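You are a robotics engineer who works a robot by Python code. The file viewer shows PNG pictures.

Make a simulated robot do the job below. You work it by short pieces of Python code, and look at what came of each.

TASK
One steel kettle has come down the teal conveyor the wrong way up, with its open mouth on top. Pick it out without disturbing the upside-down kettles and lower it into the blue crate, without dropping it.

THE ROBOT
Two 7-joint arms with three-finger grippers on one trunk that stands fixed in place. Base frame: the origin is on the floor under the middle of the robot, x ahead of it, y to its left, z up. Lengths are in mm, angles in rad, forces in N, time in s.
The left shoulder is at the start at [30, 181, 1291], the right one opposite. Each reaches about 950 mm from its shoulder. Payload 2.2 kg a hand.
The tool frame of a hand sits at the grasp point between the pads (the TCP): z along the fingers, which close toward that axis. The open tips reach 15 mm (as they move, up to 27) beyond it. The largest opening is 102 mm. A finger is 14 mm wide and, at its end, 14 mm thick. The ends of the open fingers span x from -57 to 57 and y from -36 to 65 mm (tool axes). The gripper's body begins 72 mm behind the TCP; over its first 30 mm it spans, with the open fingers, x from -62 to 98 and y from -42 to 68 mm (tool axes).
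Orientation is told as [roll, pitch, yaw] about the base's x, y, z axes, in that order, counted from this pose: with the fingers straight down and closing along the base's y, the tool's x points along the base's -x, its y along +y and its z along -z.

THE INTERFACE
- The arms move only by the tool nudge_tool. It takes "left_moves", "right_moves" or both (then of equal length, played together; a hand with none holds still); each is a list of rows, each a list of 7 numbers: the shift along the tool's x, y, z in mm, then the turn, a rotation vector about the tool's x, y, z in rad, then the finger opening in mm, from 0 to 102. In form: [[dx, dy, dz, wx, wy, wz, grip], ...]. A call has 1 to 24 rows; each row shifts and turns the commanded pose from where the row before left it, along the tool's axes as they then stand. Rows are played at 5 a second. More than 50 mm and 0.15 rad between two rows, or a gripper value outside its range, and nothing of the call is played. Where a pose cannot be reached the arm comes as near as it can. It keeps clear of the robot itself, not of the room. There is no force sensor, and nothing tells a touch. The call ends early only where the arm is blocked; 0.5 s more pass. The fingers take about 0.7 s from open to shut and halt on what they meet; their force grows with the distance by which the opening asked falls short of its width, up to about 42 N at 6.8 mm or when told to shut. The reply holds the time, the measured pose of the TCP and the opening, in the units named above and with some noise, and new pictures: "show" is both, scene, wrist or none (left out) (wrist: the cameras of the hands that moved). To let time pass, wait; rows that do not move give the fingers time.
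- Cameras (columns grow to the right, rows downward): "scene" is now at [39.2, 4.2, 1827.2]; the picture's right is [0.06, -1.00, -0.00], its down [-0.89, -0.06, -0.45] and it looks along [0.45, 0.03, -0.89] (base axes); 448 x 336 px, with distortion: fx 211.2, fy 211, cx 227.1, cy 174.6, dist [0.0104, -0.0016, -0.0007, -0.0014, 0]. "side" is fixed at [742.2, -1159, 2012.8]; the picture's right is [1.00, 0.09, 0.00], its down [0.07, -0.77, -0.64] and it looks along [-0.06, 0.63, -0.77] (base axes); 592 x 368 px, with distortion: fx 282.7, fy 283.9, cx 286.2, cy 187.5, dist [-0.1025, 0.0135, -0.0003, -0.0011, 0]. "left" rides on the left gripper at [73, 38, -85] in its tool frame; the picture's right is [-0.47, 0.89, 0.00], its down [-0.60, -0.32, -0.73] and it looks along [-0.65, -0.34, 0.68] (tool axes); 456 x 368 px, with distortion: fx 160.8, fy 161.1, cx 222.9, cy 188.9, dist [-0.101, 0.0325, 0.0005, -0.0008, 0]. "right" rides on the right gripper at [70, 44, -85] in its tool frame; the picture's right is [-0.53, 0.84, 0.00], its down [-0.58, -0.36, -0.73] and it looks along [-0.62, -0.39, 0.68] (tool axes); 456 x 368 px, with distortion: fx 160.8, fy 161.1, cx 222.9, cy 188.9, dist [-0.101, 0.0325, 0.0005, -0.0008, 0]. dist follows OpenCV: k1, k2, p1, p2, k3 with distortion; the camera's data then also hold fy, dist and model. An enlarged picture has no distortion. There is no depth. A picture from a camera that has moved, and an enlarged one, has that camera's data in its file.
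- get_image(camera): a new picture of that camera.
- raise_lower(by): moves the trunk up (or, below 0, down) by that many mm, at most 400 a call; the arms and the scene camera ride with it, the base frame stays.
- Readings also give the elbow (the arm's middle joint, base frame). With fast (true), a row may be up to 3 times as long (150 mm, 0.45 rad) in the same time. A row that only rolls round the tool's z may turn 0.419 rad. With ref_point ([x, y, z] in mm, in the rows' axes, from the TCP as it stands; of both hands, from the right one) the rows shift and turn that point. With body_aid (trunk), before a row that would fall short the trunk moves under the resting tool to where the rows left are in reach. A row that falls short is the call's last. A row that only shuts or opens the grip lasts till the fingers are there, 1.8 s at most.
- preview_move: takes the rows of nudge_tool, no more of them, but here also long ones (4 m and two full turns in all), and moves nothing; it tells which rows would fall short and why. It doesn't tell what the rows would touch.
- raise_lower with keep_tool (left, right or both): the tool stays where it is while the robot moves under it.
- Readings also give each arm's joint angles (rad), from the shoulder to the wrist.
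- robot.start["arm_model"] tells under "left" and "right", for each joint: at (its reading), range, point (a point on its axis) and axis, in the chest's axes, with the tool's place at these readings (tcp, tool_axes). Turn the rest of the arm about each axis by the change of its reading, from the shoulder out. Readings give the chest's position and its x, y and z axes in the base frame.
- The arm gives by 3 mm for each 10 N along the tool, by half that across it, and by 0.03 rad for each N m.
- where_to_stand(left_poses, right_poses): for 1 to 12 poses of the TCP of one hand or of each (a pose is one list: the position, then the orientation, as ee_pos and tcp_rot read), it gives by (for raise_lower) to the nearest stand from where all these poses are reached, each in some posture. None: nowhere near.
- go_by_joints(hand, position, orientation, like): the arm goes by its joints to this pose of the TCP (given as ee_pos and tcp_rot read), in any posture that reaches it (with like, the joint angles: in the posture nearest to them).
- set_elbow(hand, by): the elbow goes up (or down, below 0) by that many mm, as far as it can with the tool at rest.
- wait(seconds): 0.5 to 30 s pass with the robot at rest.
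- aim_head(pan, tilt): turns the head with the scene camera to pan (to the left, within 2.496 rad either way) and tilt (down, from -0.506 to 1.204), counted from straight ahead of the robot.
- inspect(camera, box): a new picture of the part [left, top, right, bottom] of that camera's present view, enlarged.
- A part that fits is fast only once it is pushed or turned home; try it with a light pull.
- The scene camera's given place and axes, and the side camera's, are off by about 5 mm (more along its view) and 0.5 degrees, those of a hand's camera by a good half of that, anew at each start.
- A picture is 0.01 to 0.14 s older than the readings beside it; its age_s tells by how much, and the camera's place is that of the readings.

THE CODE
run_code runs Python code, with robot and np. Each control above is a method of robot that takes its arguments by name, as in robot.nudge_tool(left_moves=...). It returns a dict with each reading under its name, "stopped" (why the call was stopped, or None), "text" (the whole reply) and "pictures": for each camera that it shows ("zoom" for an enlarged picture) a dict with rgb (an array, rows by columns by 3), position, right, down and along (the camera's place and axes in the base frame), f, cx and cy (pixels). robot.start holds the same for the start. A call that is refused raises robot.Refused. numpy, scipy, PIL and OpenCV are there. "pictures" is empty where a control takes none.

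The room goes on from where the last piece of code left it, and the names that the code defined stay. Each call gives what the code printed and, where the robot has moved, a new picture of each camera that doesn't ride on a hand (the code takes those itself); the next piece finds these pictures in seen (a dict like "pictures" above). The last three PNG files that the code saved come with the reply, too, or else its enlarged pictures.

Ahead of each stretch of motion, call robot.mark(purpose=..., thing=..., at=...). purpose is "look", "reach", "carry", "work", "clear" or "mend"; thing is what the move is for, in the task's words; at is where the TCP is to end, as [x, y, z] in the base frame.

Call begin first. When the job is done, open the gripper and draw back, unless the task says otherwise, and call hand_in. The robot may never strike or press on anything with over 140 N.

Request:
begin()

```text
The code runs in /workdir/runs/start0.
clock: 0.0
left_ee_pos: [493.6, 190.5, 1389.5]
left_tcp_rot: [-0.001, 0.001, 0.001]
left_width: 99.8
left_joint angles: [-0.223, 0.222, 0.045, 1.527, -0.344, 1.435, 0.284]
left_elbow: [153.3, 277.9, 1629.4]
right_ee_pos: [470.6, -156.6, 1363.2]
right_tcp_rot: [0.001, 0.002, -0.001]
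right_width: 99.6
right_joint angles: [-0.284, -0.012, 0.456, 1.422, -0.342, 1.389, 0.365]
right_elbow: [133.9, -268.4, 1619.8]
trunk travel left (down, up): [-375.0, 165.0]
chest position: [4.1, -0.5, 1289.3]
chest axes: [[1.0, -0.0004, -0.0026], [0.0004, 1.0, -0.0001], [0.0026, 0.0001, 1.0]]
head pan, tilt: [0.063, 1.103]
at 0 s; pictures: scene, side
```

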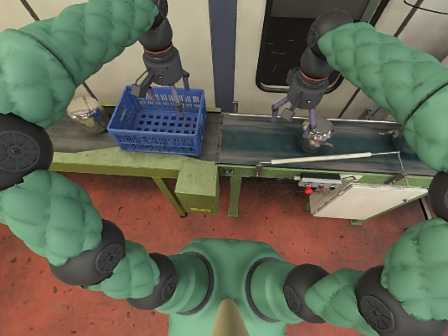

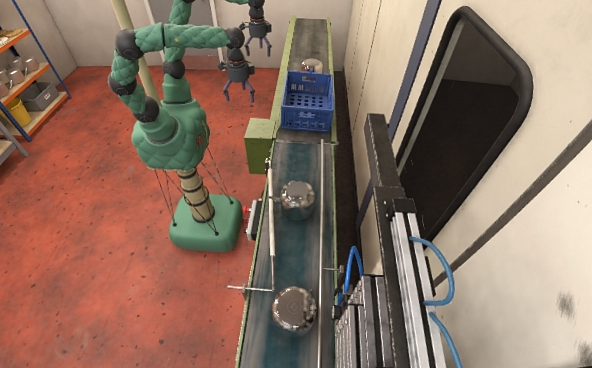

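```python
from PIL import Image
import json
print(robot.start.keys())
print(robot.start['text'] if 'text' in robot.start else '')
print(robot.start['arm_model'])
def save(p,name,s=1):
    im=Image.fromarray(p['rgb'])
    if s!=1: im=im.resize((im.width*s,im.height*s),Image.LANCZOS)
    im.save(name)
r=robot.inspect(camera='side',box=[240,160,360,360]); z=r['pictures']['zoom']; print({k:v for k,v in z.items() if k!='rgb'}, z['rgb'].shape); save(z,'a.png')
r=robot.inspect(camera='side',box=[260,30,360,150]); z=r['pictures']['zoom']; save(z,'b.png')
r=robot.inspect(camera='scene',box=[270,80,440,200]); z=r['pictures']['zoom']; save(z,'c.png')
```

```text
dict_keys(['stopped', 'text', 'clock', 'left_ee_pos', 'left_tcp_rot', 'left_width', 'left_joint angles', 'left_elbow', 'right_ee_pos', 'right_tcp_rot', 'right_width', 'right_joint angles', 'right_elbow', 'trunk travel left (down, up)', 'chest position', 'chest axes', 'head pan, tilt', 'pictures', 'arm_model'])
clock: 0.0
left_ee_pos: [493.6, 190.5, 1389.5]
left_tcp_rot: [-0.001, 0.001, 0.001]
left_width: 99.8
left_joint angles: [-0.223, 0.222, 0.045, 1.527, -0.344, 1.435, 0.284]
left_elbow: [153.3, 277.9, 1629.4]
right_ee_pos: [470.6, -156.6, 1363.2]
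right_tcp_rot: [0.001, 0.002, -0.001]
right_width: 99.6
right_joint angles: [-0.284, -0.012, 0.456, 1.422, -0.342, 1.389, 0.365]
right_elbow: [133.9, -268.4, 1619.8]
trunk travel left (down, up): [-375.0, 165.0]
chest position: [4.1, -0.5, 1289.3]
chest axes: [[1.0, -0.0004, -0.0026], [0.0004, 1.0, -0.0001], [0.0026, 0.0001, 1.0]]
head pan, tilt: [0.063, 1.103]
{'left': {'at': [-0.22305, 0.22113, 0.0452, 1.52786, -0.3447, 1.43466, 0.28466], 'range': [[-2.25147, 2.25147], [-1.46608, 2.05949], [-0.45379, 1.65806], [0.03491, 2.56563], [-2.86234, 2.86234], [-2.00713, 2.00713], [-3.00197, 3.00197]], 'point': [[27.0, 123.7, -155.9], [26.6, 181.1, 1.4], [66.2, 235.2, 176.2], [149.6, 275.8, 343.2], [262.9, 256.0, 364.1], [486.5, 190.5, 333.2], [486.8, 190.5, 263.2]], 'axis': [[-0.0025, 0.3428, 0.9394], [0.2221, 0.9161, -0.3338], [0.2221, 0.9161, -0.3338], [0.2221, 0.9161, -0.3338], [-0.9513, 0.2787, 0.1317], [0.2813, 0.9596, 0.0013], [-0.0043, -0.0001, 1.0]], 'slides': [False, False, False, False, False, False, False], 'tcp': [487.5, 190.5, 104.7], 'tool_axes': [[-1.0, 0.0004, -0.0043], [0.0004, 1.0, 0.0001], [0.0043, 0.0001, -1.0]]}, 'right': {'at': [-0.28414, -0.01204, 0.45466, 1.42157, -0.34156, 1.38858, 0.36547], 'range': [[-2.25147, 2.25147], [-1.46608, 2.05949], [-0.45379, 1.65806], [0.03491, 2.56563], [-2.86234, 2.86234], [-2.00713, 2.00713], [-3.00197, 3.00197]], 'point': [[27.0, -123.9, -155.9], [26.6, -181.3, 1.4], [24.0, -246.1, 177.0], [133.5, -268.4, 331.9], [245.7, -239.2, 347.6], [461.7, -156.6, 305.9], [462.0, -156.6, 235.9]], 'axis': [[0.0025, 0.343, -0.9394], [-0.2812, 0.9017, 0.3285], [-0.2812, 0.9017, 0.3285], [-0.2812, 0.9017, 0.3285], [0.9194, 0.3512, -0.1773], [-0.3571, 0.9341, -0.0012], [0.0041, 0.0003, -1.0]], 'slides': [False, False, False, False, False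, False, False], 'tcp': [462.7, -156.6, 77.4], 'tool_axes': [[-1.0, 0.0003, -0.0041], [0.0003, 1.0, 0.0003], [0.0041, 0.0003, -1.0]]}}
{'position': array([  742.2, -1159. ,  2012.8]), 'right': array([0.9962, 0.0869, 0.    ]), 'down': array([ 0.0671, -0.7693, -0.6354]), 'along': array([-0.0552,  0.633 , -0.7722]), 'f': 507.5, 'cx': 269.4, 'cy': 49.5, 'age_s': 0.04} (373, 592, 3)
at 0 s; pictures: a.png, b.png, c.png
```

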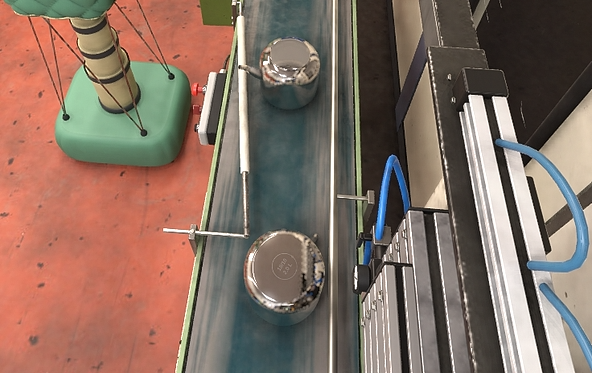

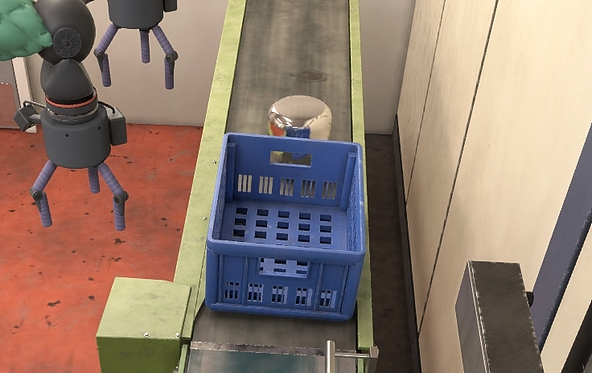

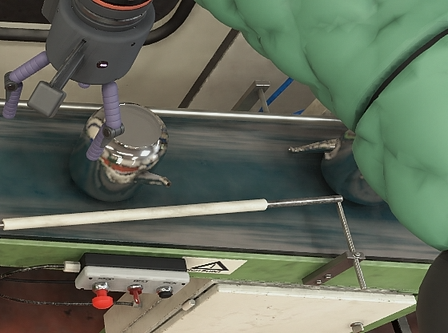

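```python
def zoom(cam,box,name,s=1):
    r=robot.inspect(camera=cam,box=box); z=r['pictures']['zoom']; save(z,name,s); print(name,{k:v for k,v in z.items() if k!='rgb'}, z['rgb'].shape, r.get('clock')); return z
za=zoom('side',[270,170,326,226],'a.png',2)
zb=zoom('scene',[290,112,345,162],'b.png',2)
zc=zoom('side',[262,278,326,342],'c.png',2)
```

```text
a.png {'position': array([  742.2, -1159. ,  2012.8]), 'right': array([0.9962, 0.0869, 0.    ]), 'down': array([ 0.0671, -0.7693, -0.6354]), 'along': array([-0.0552,  0.633 , -0.7722]), 'f': 1887.3, 'cx': 216.4, 'cy': 116.2, 'age_s': 0.04} (373, 592, 3) None
b.png {'position': array([  39.2,    4.2, 1827.2]), 'right': array([ 6.240e-02, -9.981e-01, -1.000e-04]), 'down': array([-0.8918, -0.0557, -0.449 ]), 'along': array([ 0.4481,  0.0281, -0.8936]), 'f': 1404.9, 'cx': -377.1, 'cy': 415.9, 'age_s': 0.027} (333, 448, 3) None
c.png {'position': array([  742.2, -1159. ,  2012.8]), 'right': array([0.9962, 0.0869, 0.    ]), 'down': array([ 0.0671, -0.7693, -0.6354]), 'along': array([-0.0552,  0.633 , -0.7722]), 'f': 1550.3, 'cx': 250.9, 'cy': -499.9, 'age_s': 0.04} (373, 592, 3) None
at 0 s; pictures: a.png, b.png, c.png
```

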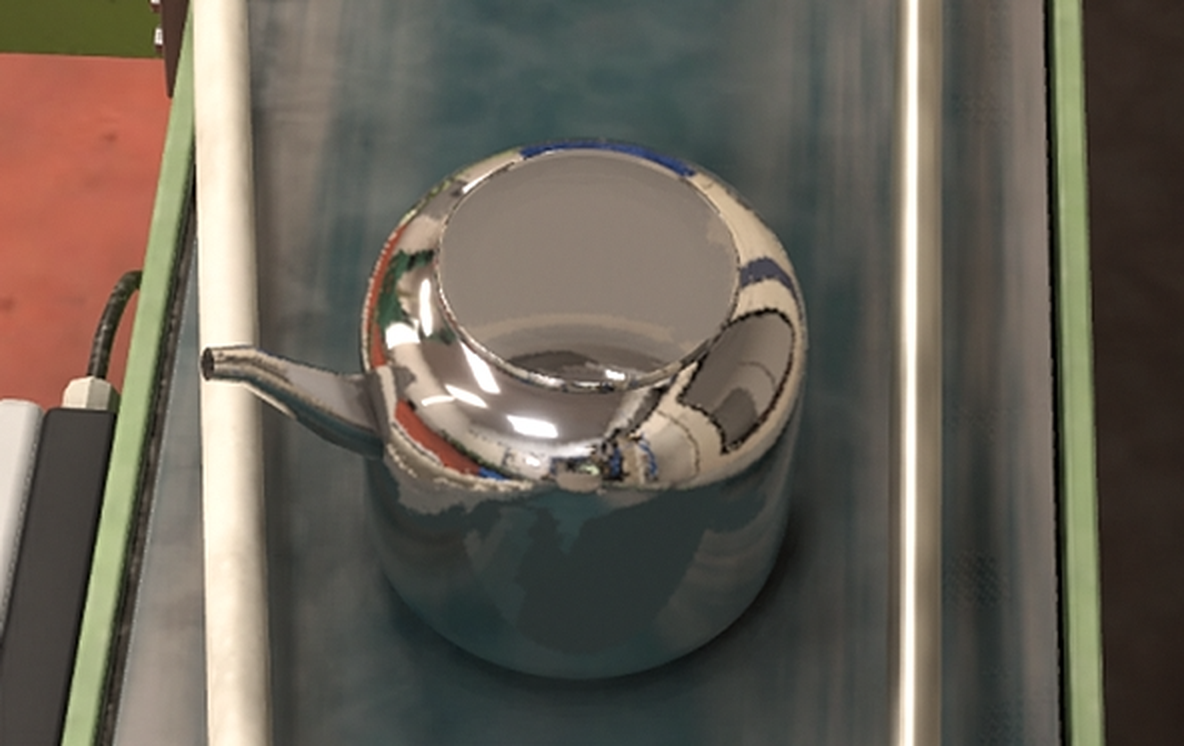

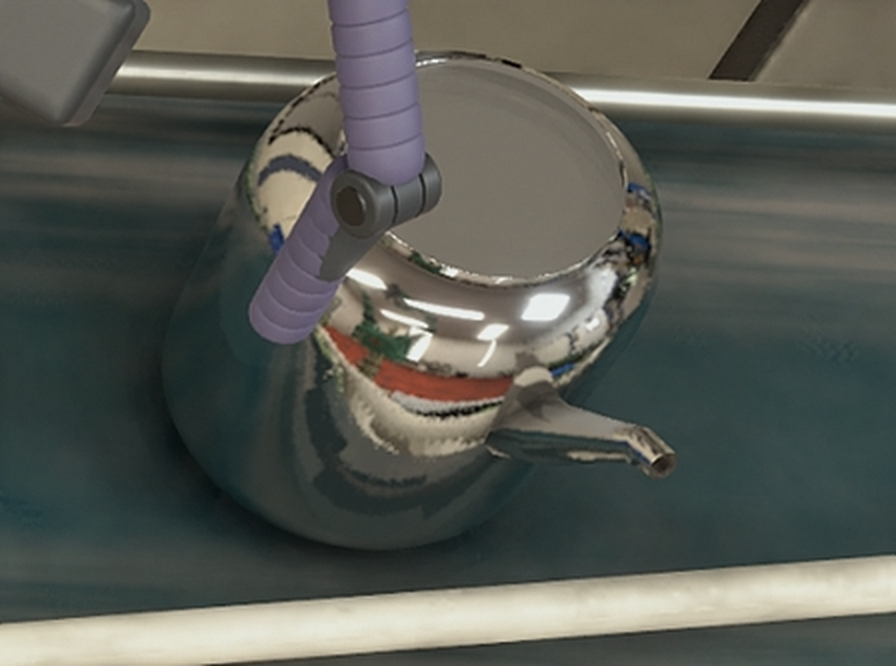

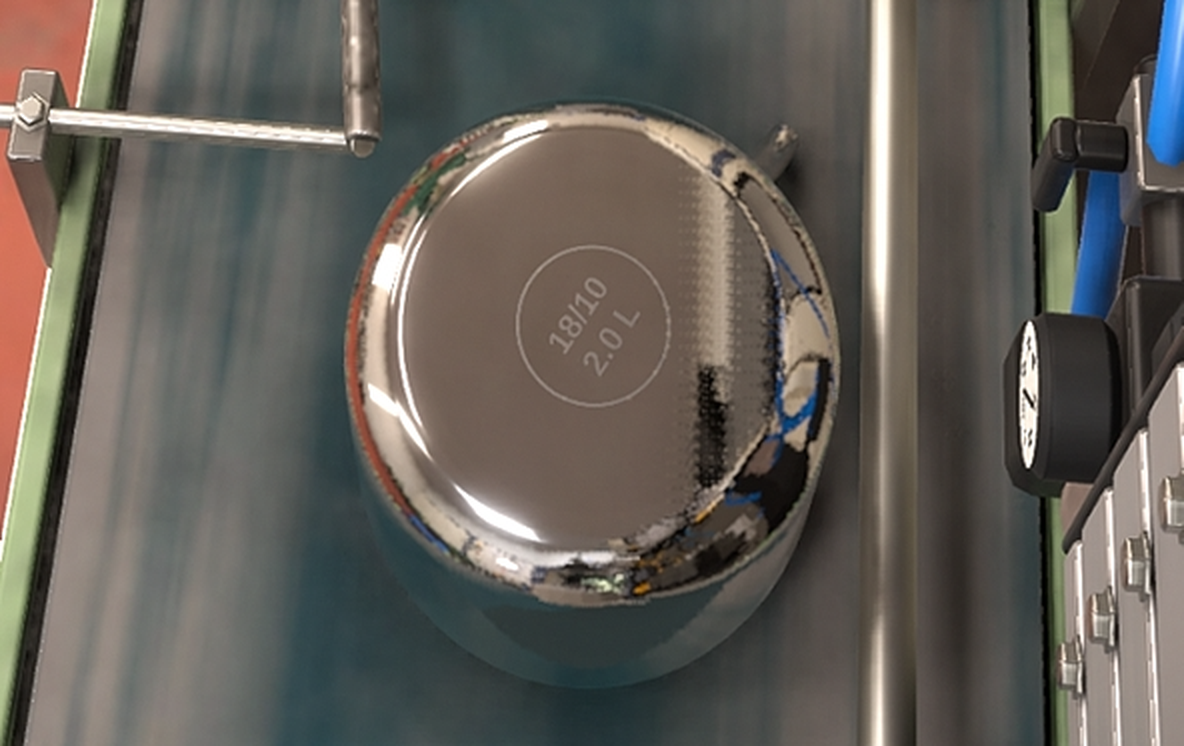

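```python
from scipy.optimize import least_squares
import cv2
def ray(z,u,v,s=1):
    u=(u+0.5)/s-0.5; v=(v+0.5)/s-0.5
    d=z['along']+z['right']*(u-z['cx'])/z['f']+z['down']*(v-z['cy'])/z['f']
    return np.array(z['position'],float),d/np.linalg.norm(d)
def proj(z,P,s=1):
    P=np.atleast_2d(P)-z['position']
    w=P@z['along']
    uv=np.stack([P@z['right']/w*z['f']+z['cx'],P@z['down']/w*z['f']+z['cy']],1)
    return (uv+0.5)*s-0.5
def onz(z,u,v,h,s=1):
    o,d=ray(z,u,v,s); return o+d*(h-o[2])/d[2]
def tri(*rs):
    A=np.zeros((3,3));b=np.zeros(3)
    for o,d in rs:
        M=np.eye(3)-np.outer(d,d);A+=M;b+=M@o
    P=np.linalg.solve(A,b)
    return P,[np.linalg.norm(np.cross(P-o,d)) for o,d in rs]
pa=[(438,265),(590,150),(741,270),(590,387),(480,188),(700,188),(480,348),(700,352)]
pb=[(627,195),(520,280),(440,55),(560,85),(600,115),(590,265),(400,245),(450,270)]
def res(x):
    out=[]
    for z,pp in((za,pa),(zb,pb)):
        for u,v in pp:
            P=onz(z,u,v,x[2],2); out.append(np.hypot(P[0]-x[0],P[1]-x[1])-x[3])
    return out
s=least_squares(res,[650,-330,1000,45]);print(s.x,np.round(s.fun,1))
print('spout',tri(ray(za,208,363,2),ray(zb,660,463,2)))
zd=zoom('side',[270,60,345,145],'a.png',2)
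ze=zoom('scene',[100,75,220,165],'b.png',2)
zf=zoom('scene',[55,85,120,140],'c.png',2)
```

```text
[ 721.54328143 -383.11588497 1051.08787668   51.30622412] [-5.9  1.7  2.6 -4.1 -3.6  4.  -6.6 -0.3  4.2  4.2 -5.9 -0.8  2.5  7.4
 -0.9  1.7]
spout (array([ 601.97212037, -430.70788179, 1046.50549181]), [np.float64(4.60243367381663), np.float64(4.602433673816625)])
a.png {'position': array([  742.2, -1159. ,  2012.8]), 'right': array([0.9962, 0.0869, 0.    ]), 'down': array([ 0.0671, -0.7693, -0.6354]), 'along': array([-0.0552,  0.633 , -0.7722]), 'f': 1201.6, 'cx': 202.5, 'cy': 553.5, 'age_s': 0.04} (373, 592, 3) None
b.png {'position': array([  39.2,    4.2, 1827.2]), 'right': array([ 6.240e-02, -9.981e-01, -1.000e-04]), 'down': array([-0.8918, -0.0557, -0.449 ]), 'along': array([ 0.4481,  0.0281, -0.8936]), 'f': 781.9, 'cx': 470.7, 'cy': 367.9, 'age_s': 0.027} (333, 448, 3) None
c.png {'position': array([  39.2,    4.2, 1827.2]), 'right': array([ 6.240e-02, -9.981e-01, -1.000e-04]), 'down': array([-0.8918, -0.0557, -0.449 ]), 'along': array([ 0.4481,  0.0281, -0.8936]), 'f': 1283.0, 'cx': 1064.5, 'cy': 540.9, 'age_s': 0.027} (333, 448, 3) None
at 0 s; pictures: a.png, b.png, c.png
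```

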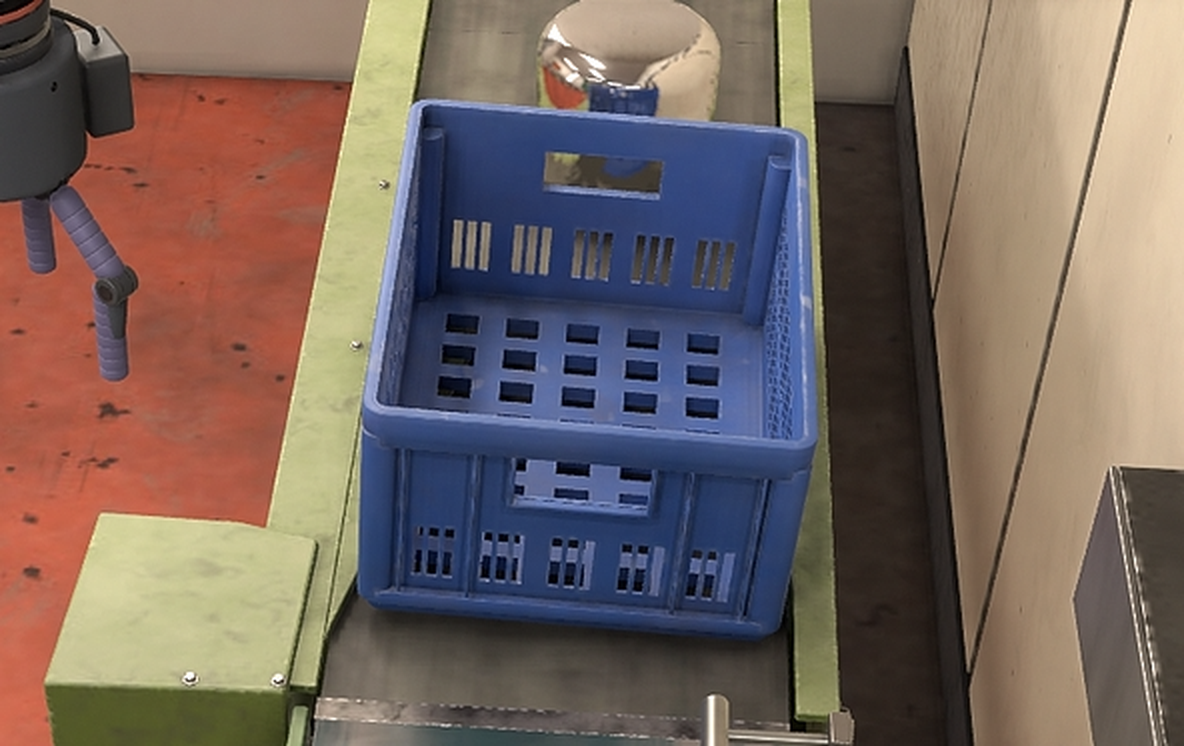

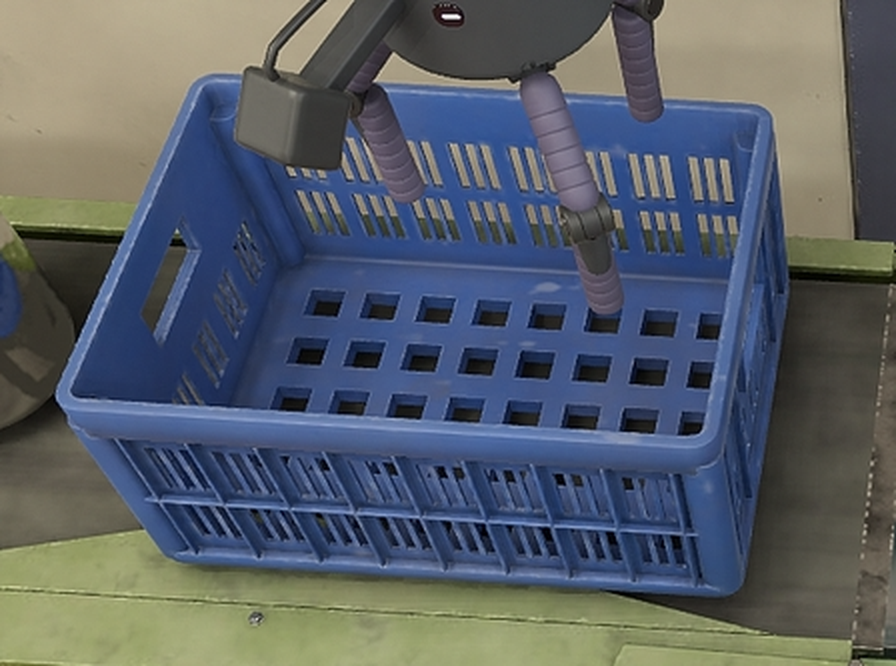

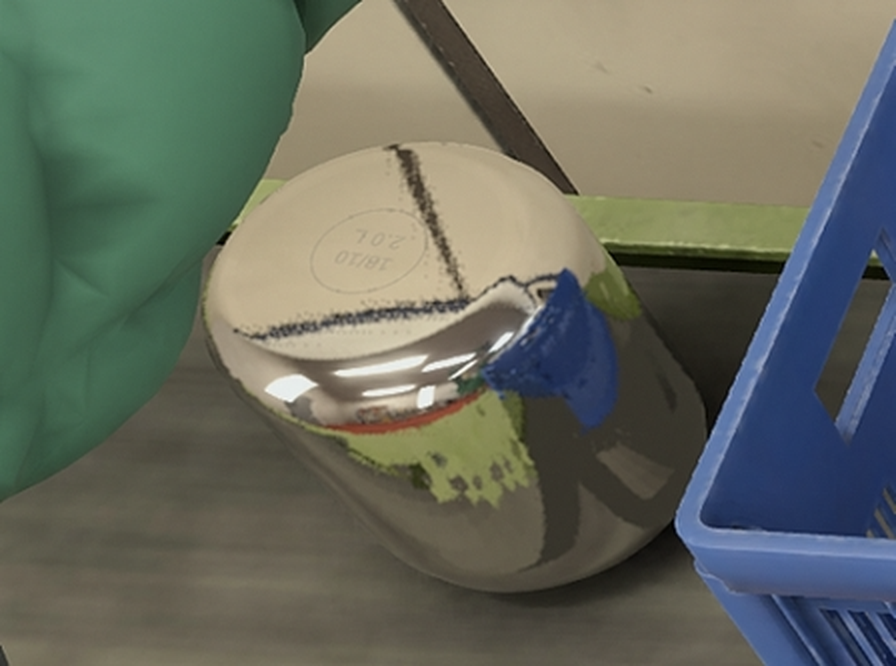

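```python
cor={'near-right top':((366,410),(718,448)),'far-right top':((815,445),(770,108)),'far-left top':((805,130),(197,77)),'near-left top':((414,101),(57,402)),
 'near-right bot':((362,600),(740,594)),'far-left in floor':((757,322),(290,262))}
for k,(a,b) in cor.items():
    print(k,tri(ray(zd,*a,2),ray(ze,*b,2)))
r=robot.get_image(camera='right');pr=r['pictures']['right'];save(pr,'a.png',2);print({k:v for k,v in pr.items() if k!='rgb'})
r=robot.get_image(camera='left');pl=r['pictures']['left'];save(pl,'b.png',2);print({k:v for k,v in pl.items() if k!='rgb'})
```

```text
near-right top (array([ 595.38177338,  173.20657644, 1090.34927799]), [np.float64(7.0193959448999035), np.float64(7.019395944899789)])
far-right top (array([ 887.90638953,  176.49008769, 1078.50314421]), [np.float64(6.930780664998085), np.float64(6.930780664998083)])
far-left top (array([ 888.91390218,  568.54091693, 1081.89687374]), [np.float64(6.669954689725595), np.float64(6.669954689725562)])
near-left top (array([ 596.097019  ,  561.91857746, 1097.24110255]), [np.float64(4.253545757362909), np.float64(4.2535457573628275)])
near-right bot (array([590.90517288, 177.26341857, 933.78712199]), [np.float64(5.565223874288979), np.float64(5.565223874288886)])
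far-left in floor (array([870.42635487, 558.03980298, 926.23423493]), [np.float64(6.130595581712073), np.float64(6.13059558171191)])
{'position': array([ 399.8, -111.5, 1448.6]), 'right': array([ 0.5355,  0.8445, -0.0023]), 'down': array([ 0.5775, -0.3642,  0.7307]), 'along': array([ 0.6162, -0.3926, -0.6827]), 'f': 160.8, 'cx': 222.9, 'cy': 188.9, 'fy': 161.1, 'dist': array([-0.101 ,  0.0325,  0.0005, -0.0008,  0.    ]), 'model': 'radial', 'age_s': 0.04}
{'position': array([ 422.6,  228.4, 1475.5]), 'right': array([ 0.4667,  0.8845, -0.0009]), 'down': array([ 0.6043, -0.318 ,  0.7306]), 'along': array([ 0.6459, -0.3414, -0.6828]), 'f': 160.8, 'cx': 222.9, 'cy': 188.9, 'fy': 161.1, 'dist': array([-0.101 ,  0.0325,  0.0005, -0.0008,  0.    ]), 'model': 'radial', 'age_s': 0.036}
at 0 s; pictures: a.png, b.png
```

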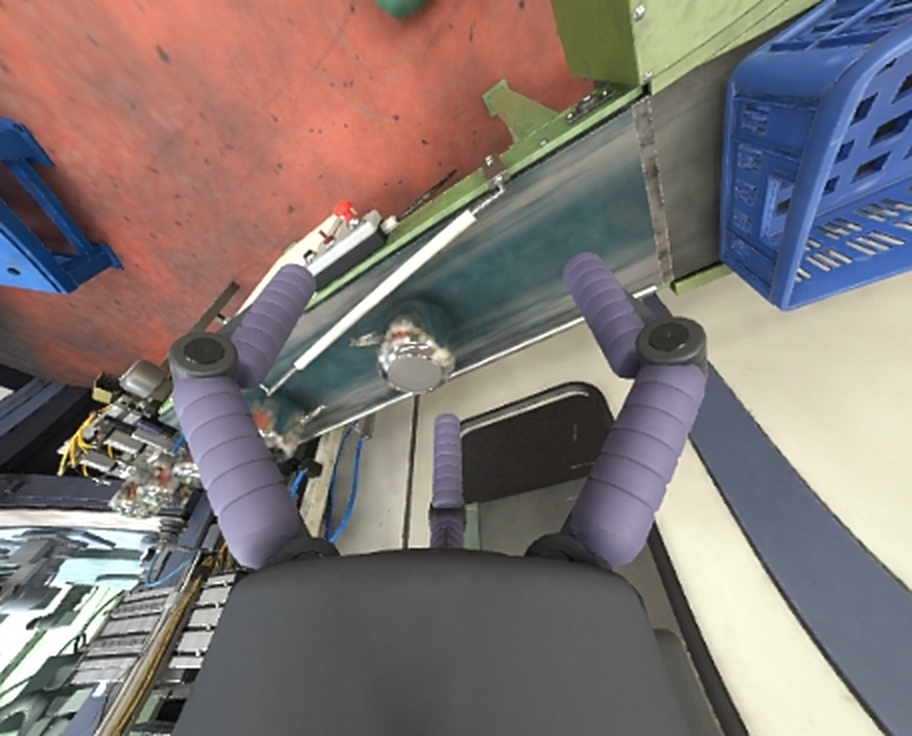

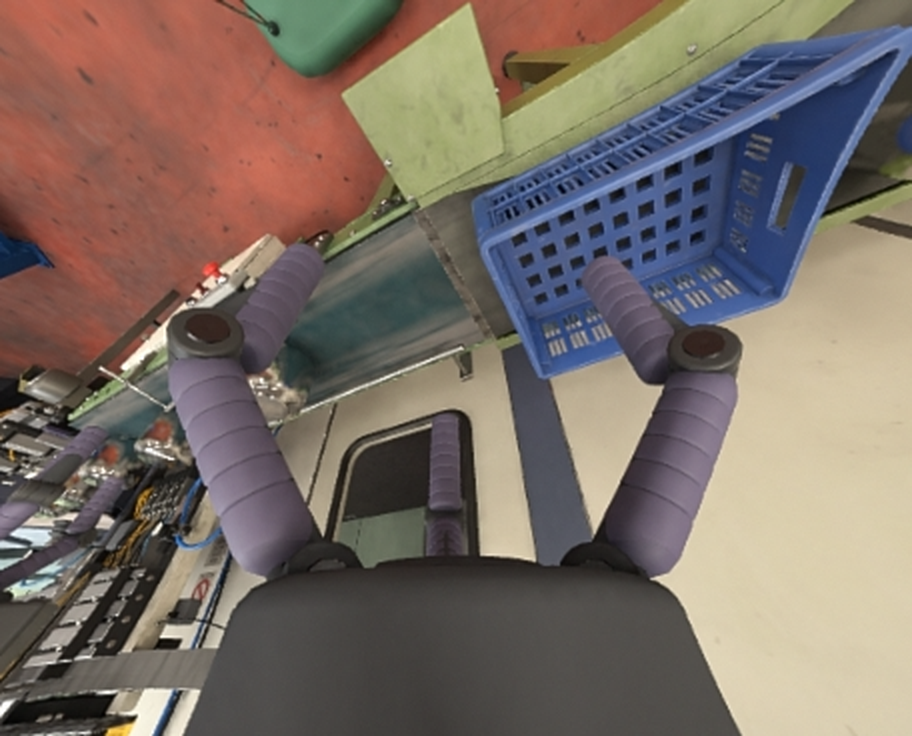

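```python
zg=zoom('right',[172,145,236,205],'a.png',2)
zh=zoom('side',[210,50,270,112],'b.png',2)
zi=zoom('right',[40,185,170,275],'c.png',2)
```

```text
a.png {'position': array([ 399.8, -111.5, 1448.6]), 'right': array([ 0.5355,  0.8445, -0.0023]), 'down': array([ 0.5775, -0.3642,  0.7307]), 'along': array([ 0.6162, -0.3926, -0.6827]), 'f': 984.6, 'cx': 345.9, 'cy': 272.9, 'age_s': 0.04} (373, 456, 3) None
b.png {'position': array([  742.2, -1159. ,  2012.8]), 'right': array([0.9962, 0.0869, 0.    ]), 'down': array([ 0.0671, -0.7693, -0.6354]), 'along': array([-0.0552,  0.633 , -0.7722]), 'f': 1610.1, 'cx': 565.8, 'cy': 804.6, 'age_s': 0.04} (373, 592, 3) None
c.png {'position': array([ 399.8, -111.5, 1448.6]), 'right': array([ 0.5355,  0.8445, -0.0023]), 'down': array([ 0.5775, -0.3642,  0.7307]), 'along': array([ 0.6162, -0.3926, -0.6827]), 'f': 507.7, 'cx': 624.4, 'cy': 46.9, 'age_s': 0.04} (373, 456, 3) None
at 0 s; pictures: a.png, b.png, c.png
```

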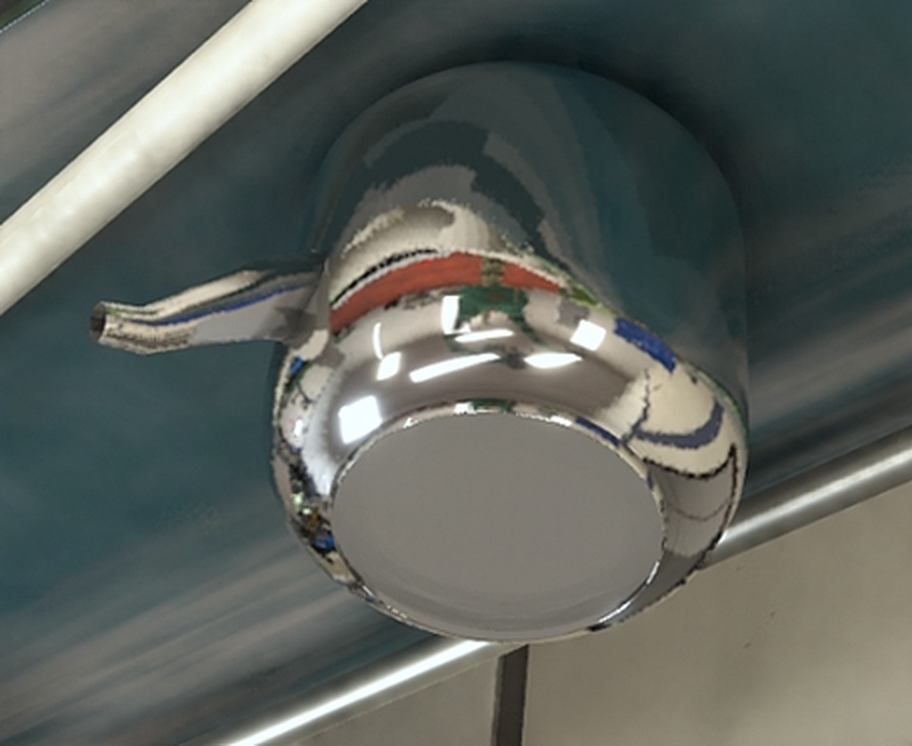

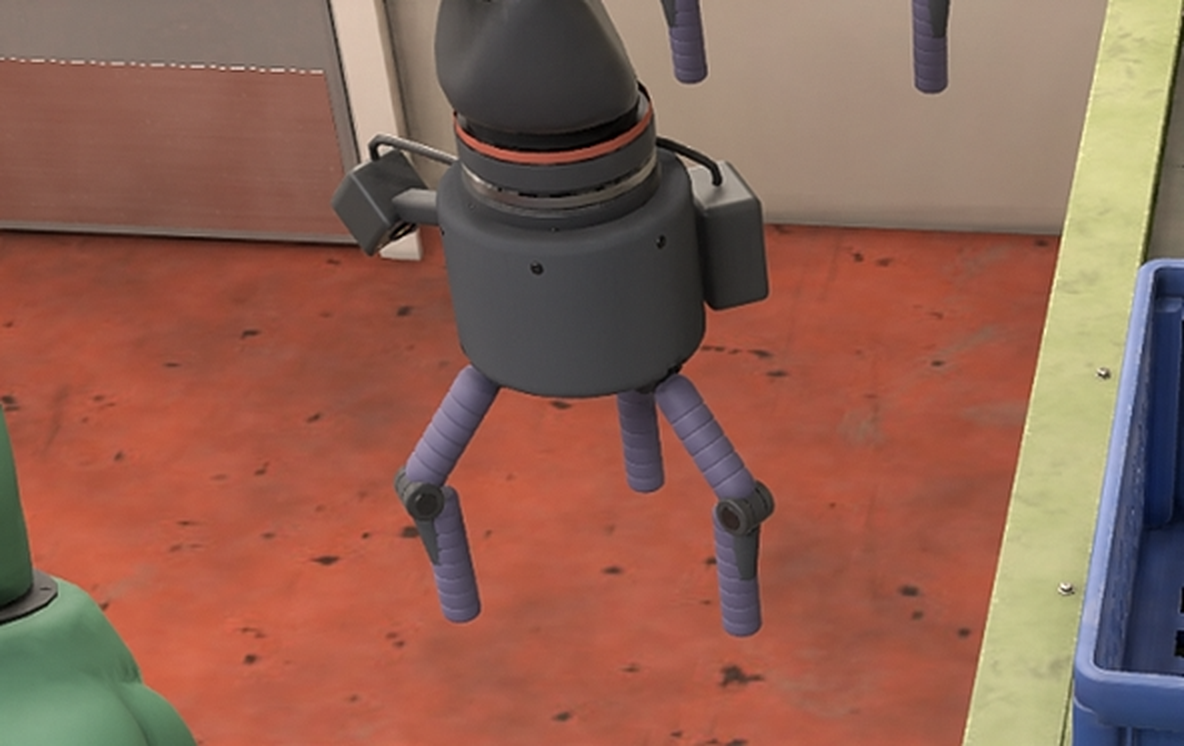

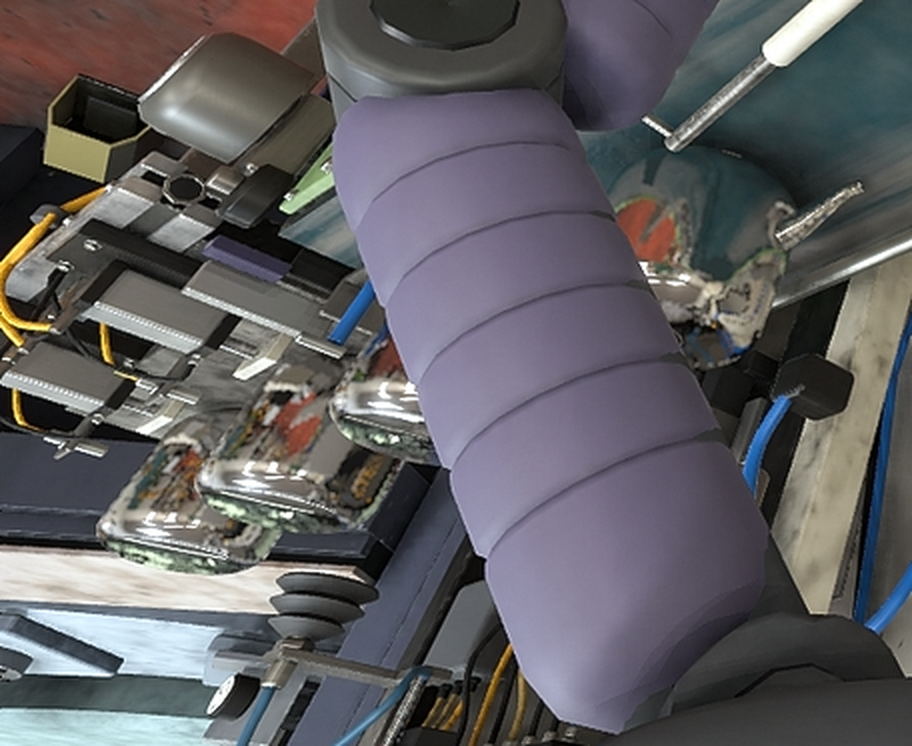

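```python
from scipy.spatial.transform import Rotation as Rot
R0=np.array([[-1,0,0],[0,1,0],[0,0,-1.]])
def Rof(rpy): return Rot.from_euler('xyz',rpy).as_matrix()@R0
st=robot.start
pR=np.array(st['right_ee_pos']);RR=Rof(st['right_tcp_rot'])
pL=np.array(st['left_ee_pos']);RL=Rof(st['left_tcp_rot'])
def tip(p,R,ang,r=57,z=15): return p+R@np.array([r*np.cos(np.radians(ang)),r*np.sin(np.radians(ang)),z])
for a in (90,-30,210):
    print(a,proj(zh,tip(pR,RR,a),2),proj(zh,tip(pL,RL,a),2),proj(zb,tip(pR,RR,a),2),proj(ze,tip(pL,RL,a),2))
zj=zoom('scene',[262,80,332,135],'a.png',2)
zk=zoom('right',[345,10,456,165],'b.png',2)
zl=zoom('left',[225,5,456,200],'c.png',2)
```

```text
90 [[652.65981229 505.69521751]] [[842.79796848  12.05401763]] [[-160.4842236    87.48825509]] [[396.66563212 188.50912709]]
-30 [[472.10051477 631.42513784]] [[696.42827111 100.25613241]] [[253.02386159 287.82604691]] [[591.96292331 294.54055236]]
210 [[746.30207674 646.08123273]] [[931.05275097 110.16061421]] [[210.52379387 -61.48431464]] [[631.33826311 108.57148079]]
a.png {'position': array([  39.2,    4.2, 1827.2]), 'right': array([ 6.240e-02, -9.981e-01, -1.000e-04]), 'down': array([-0.8918, -0.0557, -0.449 ]), 'along': array([ 0.4481,  0.0281, -0.8936]), 'f': 1281.0, 'cx': -199.7, 'cy': 572.5, 'age_s': 0.027} (333, 448, 3) None
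b.png {'position': array([ 399.8, -111.5, 1448.6]), 'right': array([ 0.5355,  0.8445, -0.0023]), 'down': array([ 0.5775, -0.3642,  0.7307]), 'along': array([ 0.6162, -0.3926, -0.6827]), 'f': 358.5, 'cx': -106.6, 'cy': 428.8, 'age_s': 0.04} (373, 456, 3) None
c.png {'position': array([ 422.6,  228.4, 1475.5]), 'right': array([ 0.4667,  0.8845, -0.0009]), 'down': array([ 0.6043, -0.318 ,  0.7306]), 'along': array([ 0.6459, -0.3414, -0.6828]), 'f': 283.6, 'cx': 11.1, 'cy': 351.9, 'age_s': 0.036} (373, 456, 3) None
at 0 s; pictures: a.png, b.png, c.png
```

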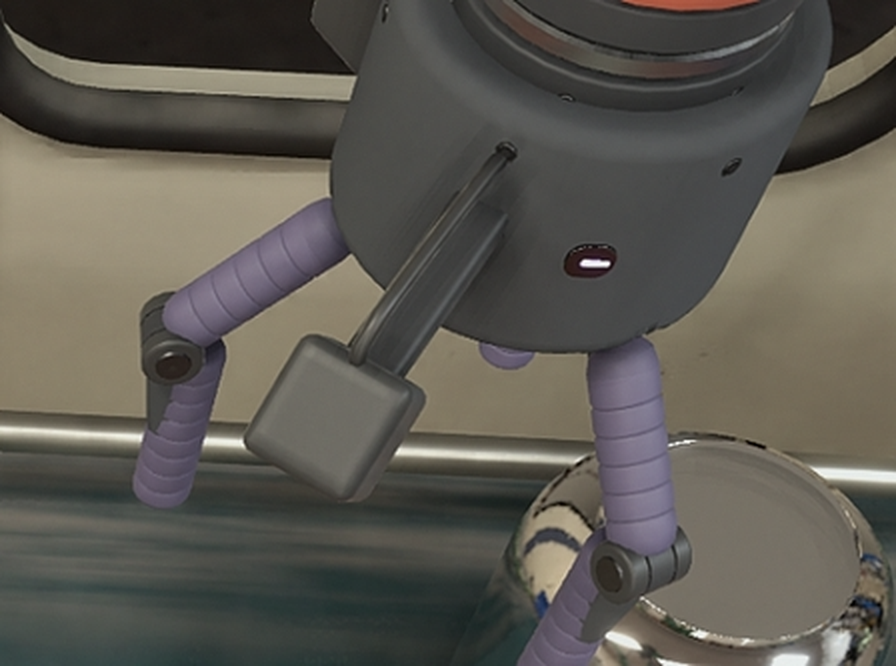

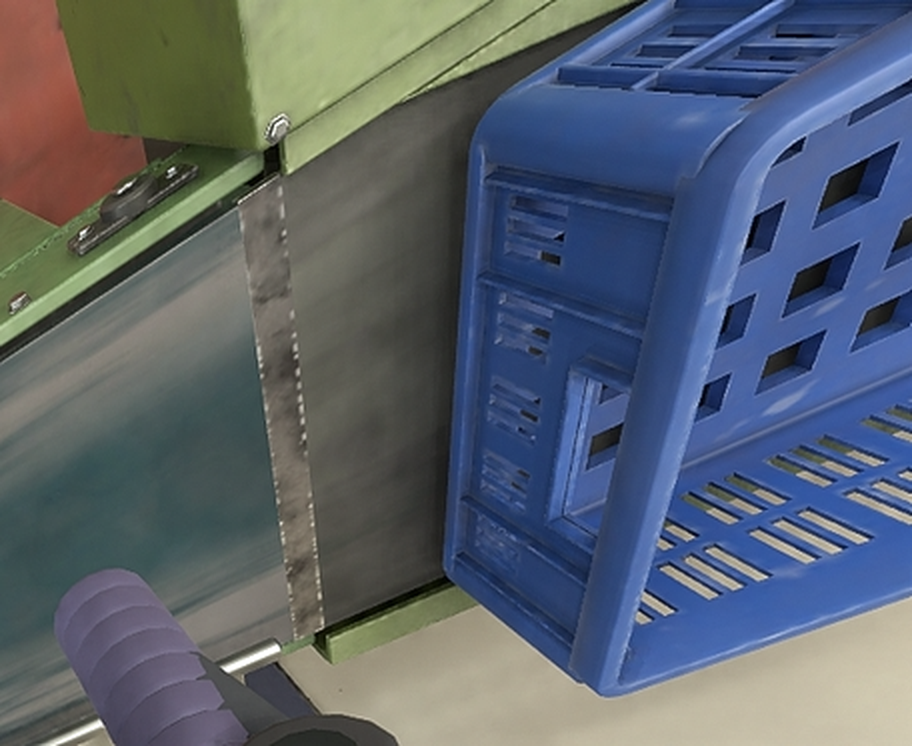

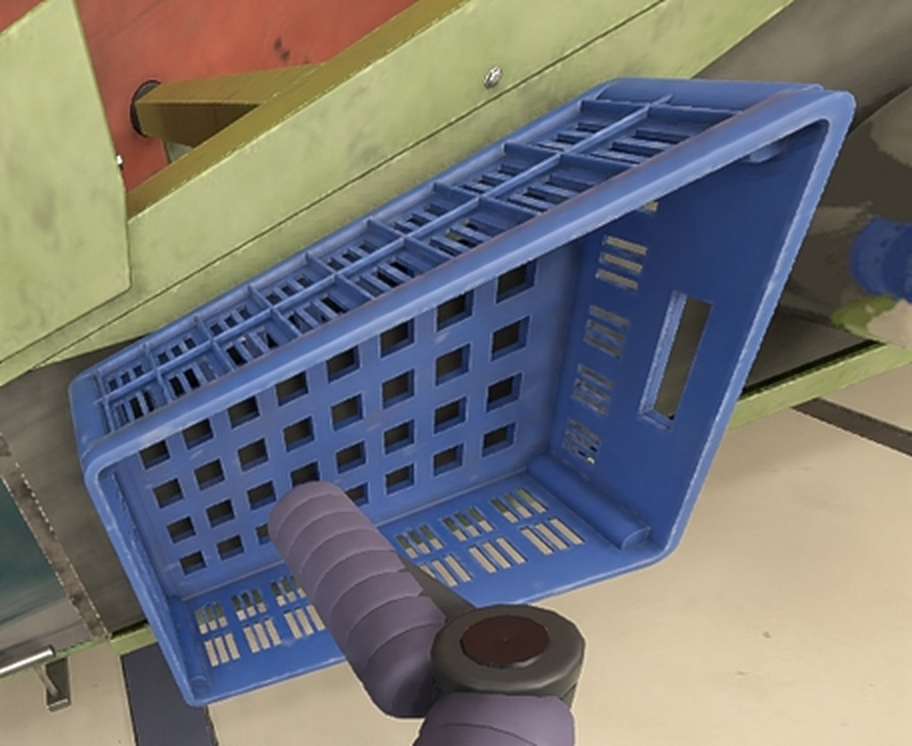

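```python
camof={'za':'side','zc':'side','zd':'side','zh':'side','zb':'scene','ze':'scene','zj':'scene','zg':'right','zk':'right','zl':'left'}
cams=['side','scene','right','left']
sig={'side':(5,.009),'scene':(5,.009),'right':(3,.005),'left':(3,.005)}
def adj(z,d):
    Rm=Rot.from_rotvec(d[3:]).as_matrix(); o=dict(z); o['position']=z['position']+d[:3]
    for k in('right','down','along'): o[k]=Rm@z[k]
    return o
known=[('zh',tip(pR,RR,-30),(461,613)),('zh',tip(pR,RR,210),(742,627)),('zh',tip(pR,RR,90),(646,483)),('zh',tip(pL,RL,-30),(690,75)),('zh',tip(pL,RL,210),(931,85)),
('ze',tip(pL,RL,90),(405,190)),('ze',tip(pL,RL,-30),(603,298)),('ze',tip(pL,RL,210),(645,110)),('zj',tip(pR,RR,90),(162,487)),('zj',tip(pR,RR,210),(507,348)),('zb',tip(pR,RR,-30),(282,320))]
pts={'spout':[('za',(208,363)),('zb',(660,463)),('zg',(98,321))],
'bolt':[('zd',(356,345)),('ze',(255,619)),('zl',(492,77))],
'bolt2':[('zd',(278,680)),('zk',(277,128))],
'hole':[('zd',(703,343)),('ze',(326,303)),('zl',(498,441))],
'hole2':[('zd',(702,375)),('ze',(380,305)),('zl',(448,461))],
'hole3':[('zd',(642,339)),('ze',(308,351)),('zl',(503,390))],
'cNR':[('zd',(370,408)),('ze',(712,442)),('zl',(91,466)),('zk',(752,160))],
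'cFR':[('zd',(811,441)),('ze',(765,111)),('zl',(193,701)),('zk',(610,689))],
'cFL':[('zd',(801,133)),('ze',(201,80)),('zl',(667,555))],
'cNL':[('zd',(417,104)),('ze',(62,399)),('zl',(846,103))]}
pg=[(333,520),(352,462),(410,420),(480,411),(560,419),(630,455),(663,520),(645,585),(590,625),(510,640),(430,625),(360,583)]
pa=[(439,265),(590,151),(740,270),(590,386),(480,190),(700,190),(480,346),(695,352)]
pb=[(626,195),(520,279),(440,57),(540,70),(598,112),(590,258),(400,243),(450,268)]
rim=[('za',pa),('zb',pb),('zg',pg)]
G=globals()
x0=[0]*24
for k,v in pts.items(): x0+=list(tri(*[ray(G[n],*uv,2) for n,uv in v])[0])
x0+=[720,-383,1051,50]
def rs(x):
    D={c:x[6*i:6*i+6] for i,c in enumerate(cams)}
    Z={n:adj(G[n],D[c]) for n,c in camof.items()}
    o=[]
    for c in cams: o+=list(D[c][:3]/sig[c][0])+list(D[c][3:]/sig[c][1])
    def e(n,P,uv,s):
        dist=np.dot(P-Z[n]['position'],Z[n]['along'])
        return list((proj(Z[n],P,2)[0]-uv)/2/Z[n]['f']*dist/s)
    for n,P,uv in known: o+=e(n,P,uv,2.0)
    for i,(k,v) in enumerate(pts.items()):
        for n,uv in v: o+=e(n,x[24+3*i:27+3*i],uv,2.5 if k[0]=='c' else 1.0)
    c=x[-4:]
    for n,pp in rim:
        for u,v in pp:
            P=onz(Z[n],u,v,c[2],2); o.append((np.hypot(P[0]-c[0],P[1]-c[1])-c[3])/1.5)
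    return np.array(o)
s=least_squares(rs,np.array(x0,float));x=s.x
np.set_printoptions(suppress=True,precision=3,linewidth=150)
print(x[:24].reshape(4,6));print(np.round(s.fun,1))
for i,k in enumerate(pts):print(k,x[24+3*i:27+3*i].round(1))
print('rim',x[-4:])
D={c:x[6*i:6*i+6] for i,c in enumerate(cams)}
Z={n:adj(G[n],D[c]) for n,c in camof.items()}
rimfit=x[-4:].copy()
```

```text
[[ 0.823  3.015 -1.751 -0.006 -0.001 -0.   ]
 [ 4.561  3.099 -0.653 -0.002  0.     0.007]
 [-0.056  1.373  0.471  0.002 -0.001  0.002]
 [ 0.191 -0.636  0.881 -0.001  0.002  0.003]]
[ 0.2  0.6 -0.4 -0.7 -0.1 -0.   0.9  0.6 -0.1 -0.2  0.   0.7 -0.   0.5  0.2  0.4 -0.3  0.4  0.1 -0.2  0.3 -0.2  0.3  0.6  0.7 -0.4 -0.3 -0.3  0.1
  0.2  0.2  0.1 -0.9  0.1  0.4  0.4 -0.   0.4 -0.4  0.6  0.2 -0.6 -0.3 -0.1 -0.3 -1.1  0.3 -0.3  0.8  0.4  0.5 -0.3 -0.1  0.2  0.6 -0.2  0.5 -0.1
  0.1 -0.1 -0.1 -0.1 -0.1  0.2 -0.2 -0.8 -0.4 -0.6  0.5 -0.5  0.4  0.1 -0.2 -0.6 -0.3  0.1 -0.1  0.7  0.4  1.   0.4  0.9 -1.  -0.2 -1.   1.1  0.1
 -0.9 -1.1  0.7 -0.6 -0.1  0.8  0.6 -0.4  0.6 -0.1  0.2 -0.2 -0.4 -0.1 -0.2  0.5 -0.7 -0.2  0.2 -0.7 -0.4 -0.2 -0.2 -0.3 -0.3 -1.  -0.1 -0.4 -0.8
 -0.5  0.6 -0.   1.3  0.9  0.3  0.6  0.5 -0.4 -0.1  0.4 -0.5  0.3  0.7 -0.4 -0.3 -0.   0.2 -0.2  0.1]
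spout [ 607.6 -430.5 1041.5]
bolt [558.7 508.9 911.2]
bolt2 [546.6  97.6 918.1]
hole [833.  526.9 916.9]
hole2 [833.2 485.1 916.6]
hole3 [784.5 528.3 916.9]
cNR [ 604.3  183.8 1077.2]
cFR [ 889.1  186.1 1068.1]
cFL [ 891.3  574.5 1069.1]
cNL [ 602.9  570.5 1083. ]
rim [ 727.516 -384.735 1047.2     49.516]
at 0 s; pictures: none, as the robot has not moved
```

```python
def rpy_of(R): return Rot.from_matrix(R@R0.T).as_euler('xyz')
def tiltR(az,t,roll=0):
    # fingers lean toward azimuth az by t
    ax=np.array([np.sin(az),-np.cos(az),0])
    return Rot.from_rotvec(ax*t).as_matrix()@Rot.from_euler('z',roll).as_matrix()@R0
SR=np.array([30.7,-181.8,1290.7]);SL=np.array([30.7,180.6,1290.7])
def wts(hand,P,t,roll=0):
    S=SR if hand=='right' else SL
    az=np.arctan2(P[1]-S[1],P[0]-S[0]);R=tiltR(az,np.radians(t),az+roll)
    r=robot.where_to_stand(**{hand+'_poses':[list(map(float,P))+list(map(float,rpy_of(R)))]})
    W=np.array(P)-228.5*R[:,2]
    return round(np.linalg.norm((W-S)[:2])),r['text']
for t in(0,4,8,12,20): print('R kettle',t,wts('right',[727.5,-384.7,1030],t))
for t in(0,15,20,24,28,32): print('R crate',t,wts('right',[700,280,1040],t))
for t in(0,5): print('L crate',t,wts('left',[730,340,1040],t))
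for t in(30,40,50,55): print('L kettle',t,wts('left',[727.5,-384.7,1030],t))
```

```text
R kettle 0 (726, 'by: None')
R kettle 4 (710, 'by: None')
R kettle 8 (694, 'by: None')
R kettle 12 (678, 'by: 0.0')
R kettle 20 (648, 'by: 0.0')
R crate 0 (813, 'by: None')
R crate 15 (754, 'by: None')
R crate 20 (735, 'by: None')
R crate 24 (720, 'by: None')
R crate 28 (706, 'by: None')
R crate 32 (692, 'by: None')
L crate 0 (717, 'by: None')
L crate 5 (697, 'by: None')
L kettle 30 (783, 'by: None')
L kettle 40 (750, 'by: None')
L kettle 50 (722, 'by: None')
L kettle 55 (710, 'by: None')
at 0 s; pictures: scene, side
```

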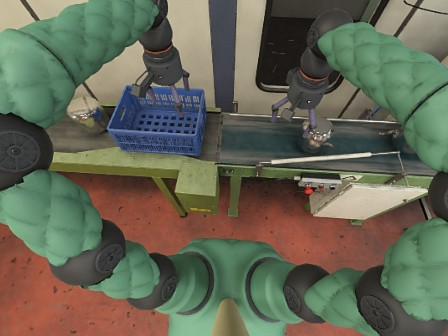

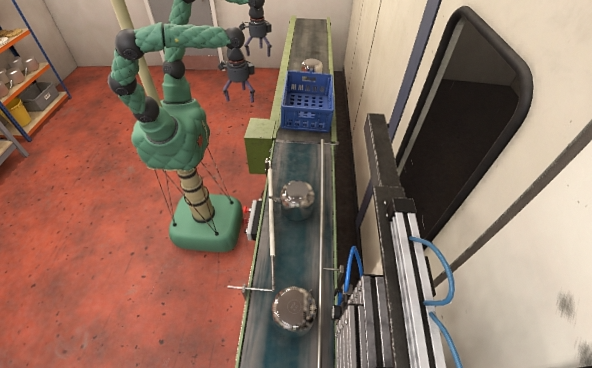

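```python
AM=st['arm_model']
def fk(hand,q,chest=None):
    m=AM[hand];T=np.eye(4);Ps=[]
    for i in range(7):
        a=np.array(m['axis'][i]);a/=np.linalg.norm(a);p=np.array(m['point'][i])
        Ps.append(T[:3,:3]@p+T[:3,3])
        Rm=Rot.from_rotvec(a*(q[i]-m['at'][i])).as_matrix();A=np.eye(4);A[:3,:3]=Rm;A[:3,3]=p-Rm@p;T=T@A
    P=T[:3,:3]@np.array(m['tcp'])+T[:3,3];R=T[:3,:3]@np.array(m['tool_axes']).T
    C=np.array(st['chest axes']).T;c=np.array(st['chest position']) if chest is None else np.array(chest)
    return C@P+c,C@R,[C@p+c for p in Ps]
m=AM['right'];a=np.array(m['axis'][1]);P=np.array(m['point'])
pp=P-np.outer((P-P[1])@a,a)
print((P-P[1])@a,np.linalg.norm(pp[2]-pp[1]),np.linalg.norm(pp[3]-pp[2]),np.linalg.norm(pp[5]-pp[3]))
print(fk('right',st['right_joint angles'])[:2])
for q3 in(0,.2,.4):
  for q4 in(.035,.2,.4,.6):
    q=list(m['at']);q[2]=q3;q[3]=q4;_,_,Ps=fk('right',q);print(q3,q4,round(np.linalg.norm(Ps[5]-Ps[1])),end=' | ')
  print()
def row(p0,Ra,p1,Rb,g): return [*map(float,Ra.T@(np.array(p1)-p0)),*map(float,Rot.from_matrix(Ra.T@Rb).as_rotvec()),float(g)]
def prev(hand,wps,p0=None,Ra=None):
    if p0 is None: p0,Ra=(pR,RR) if hand=='right' else (pL,RL)
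    rows=[]
    for p,R in wps: rows.append(row(p0,Ra,p,R,60));p0,Ra=np.array(p,float),R
    return robot.preview_move(**{hand+'_moves':rows})['text']
K=np.array([727.5,-384.7,1030]);azK=np.arctan2(K[1]-SR[1],K[0]-SR[0])
for t in(0,3,6,9,12): print(t,prev('right',[(K+[0,0,80],tiltR(azK,np.radians(t),0)),(K,tiltR(azK,np.radians(t),0))]))
```

```text
[ -0.028   0.     -0.014  -0.029  -0.093  -0.05  -23.129] 187.1928411865596 191.0014392225745 347.69308242789737
(array([ 466.617, -157.284, 1364.772]), array([[-1.   , -0.   , -0.   ],
       [-0.   ,  1.   , -0.001],
       [ 0.   , -0.001, -1.   ]]))
0 0.035 721 | 0 0.2 724 | 0 0.4 721 | 0 0.6 710 | 
0.2 0.035 718 | 0.2 0.2 718 | 0.2 0.4 711 | 0.2 0.6 697 | 
0.4 0.035 709 | 0.4 0.2 706 | 0.4 0.4 696 | 0.4 0.6 679 | 
0 every row is in reach
3 every row is in reach
6 every row is in reach
9 every row is in reach
12 every row is in reach
at 0 s; pictures: scene, side
```

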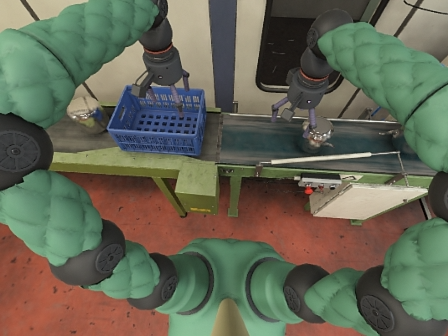

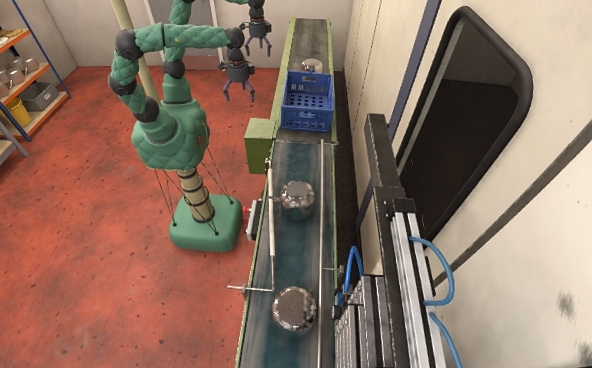

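```python
for P in ([700,280,1040],):
  P=np.array(P,float);az=np.arctan2(P[1]-SR[1],P[0]-SR[0])
  for t in(0,10,15,20,24,28,32): print(t,prev('right',[(P,tiltR(az,np.radians(t),0))]))
for d in (10,20,30,40):
    print(d,prev('right',[(K+[d,0,0],R0)]))
for P in([710,300,1040],[730,340,1040],[745,380,1040]):
    print(P,prev('left',[(np.array(P,float),R0)]))
```

```text
0 right hand would fall short: row 1 (row 1: the arm is stretched; short by 119.0 mm and 0.0 rad; no clear posture reaches the last pose from here; with body_aid the robot looks for a place from which the rows are in reach)
10 right hand would fall short: row 1 (row 1: the arm is stretched; short by 70.0 mm and 0.017 rad; no clear posture reaches the last pose from here; it does with the tool turned by [0.367, -0.367, 0.017] rad about the base axes; with body_aid the robot looks for a place from which the rows are in reach)
15 right hand would fall short: row 1 (row 1: the arm is stretched; short by 42.0 mm and 0.017 rad; no clear posture reaches the last pose from here; it does with the tool turned by [0.367, -0.367, 0.017] rad about the base axes; with body_aid the robot looks for a place from which the rows are in reach)
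20 right hand would fall short: row 1 (row 1: the arm is stretched; short by 13.0 mm and 0.0 rad; no clear posture reaches the last pose from here; it does with the tool turned by [0.367, -0.367, 0.035] rad about the base axes; with body_aid the robot looks for a place from which the rows are in reach)
24 every row is in reach
28 every row is in reach
32 every row is in reach
10 right hand would fall short: row 1 (row 1: the arm is stretched; short by 12.0 mm and 0.0 rad; no clear posture reaches the last pose from here; it does with the tool turned by [0.0, -0.524, 0.0] rad about the base axes; with body_aid the robot looks for a place from which the rows are in reach)
20 right hand would fall short: row 1 (row 1: the arm is stretched; short by 25.0 mm and 0.0 rad; no clear posture reaches the last pose from here; it does with the tool turned by [0.0, -0.524, 0.0] rad about the base axes; with body_aid the robot looks for a place from which the rows are in reach)
30 right hand would fall short: row 1 (row 1: the arm is stretched; short by 38.0 mm and 0.0 rad; no clear posture reaches the last pose from here; it does with the tool turned by [0.0, -0.524, 0.0] rad about the base axes; with body_aid the robot looks for a place from which the rows are in reach)
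40 right hand would fall short: row 1 (row 1: the arm is stretched; short by 53.0 mm and 0.0 rad; no clear posture reaches the last pose from here; it does with the tool turned by [0.0, -0.524, 0.0] rad about the base axes; with body_aid the robot looks for a place from which the rows are in reach)
[710, 300, 1040] every row is in reach
[730, 340, 1040] every row is in reach
[745, 380, 1040] left hand would fall short: row 1 (row 1: the arm is stretched; short by 25.0 mm and 0.0 rad; no clear posture reaches the last pose from here; it does with the tool turned by [0.367, -0.367, 0.0] rad about the base axes; with body_aid the robot looks for a place from which the rows are in reach)
at 0 s; pictures: scene, side
```

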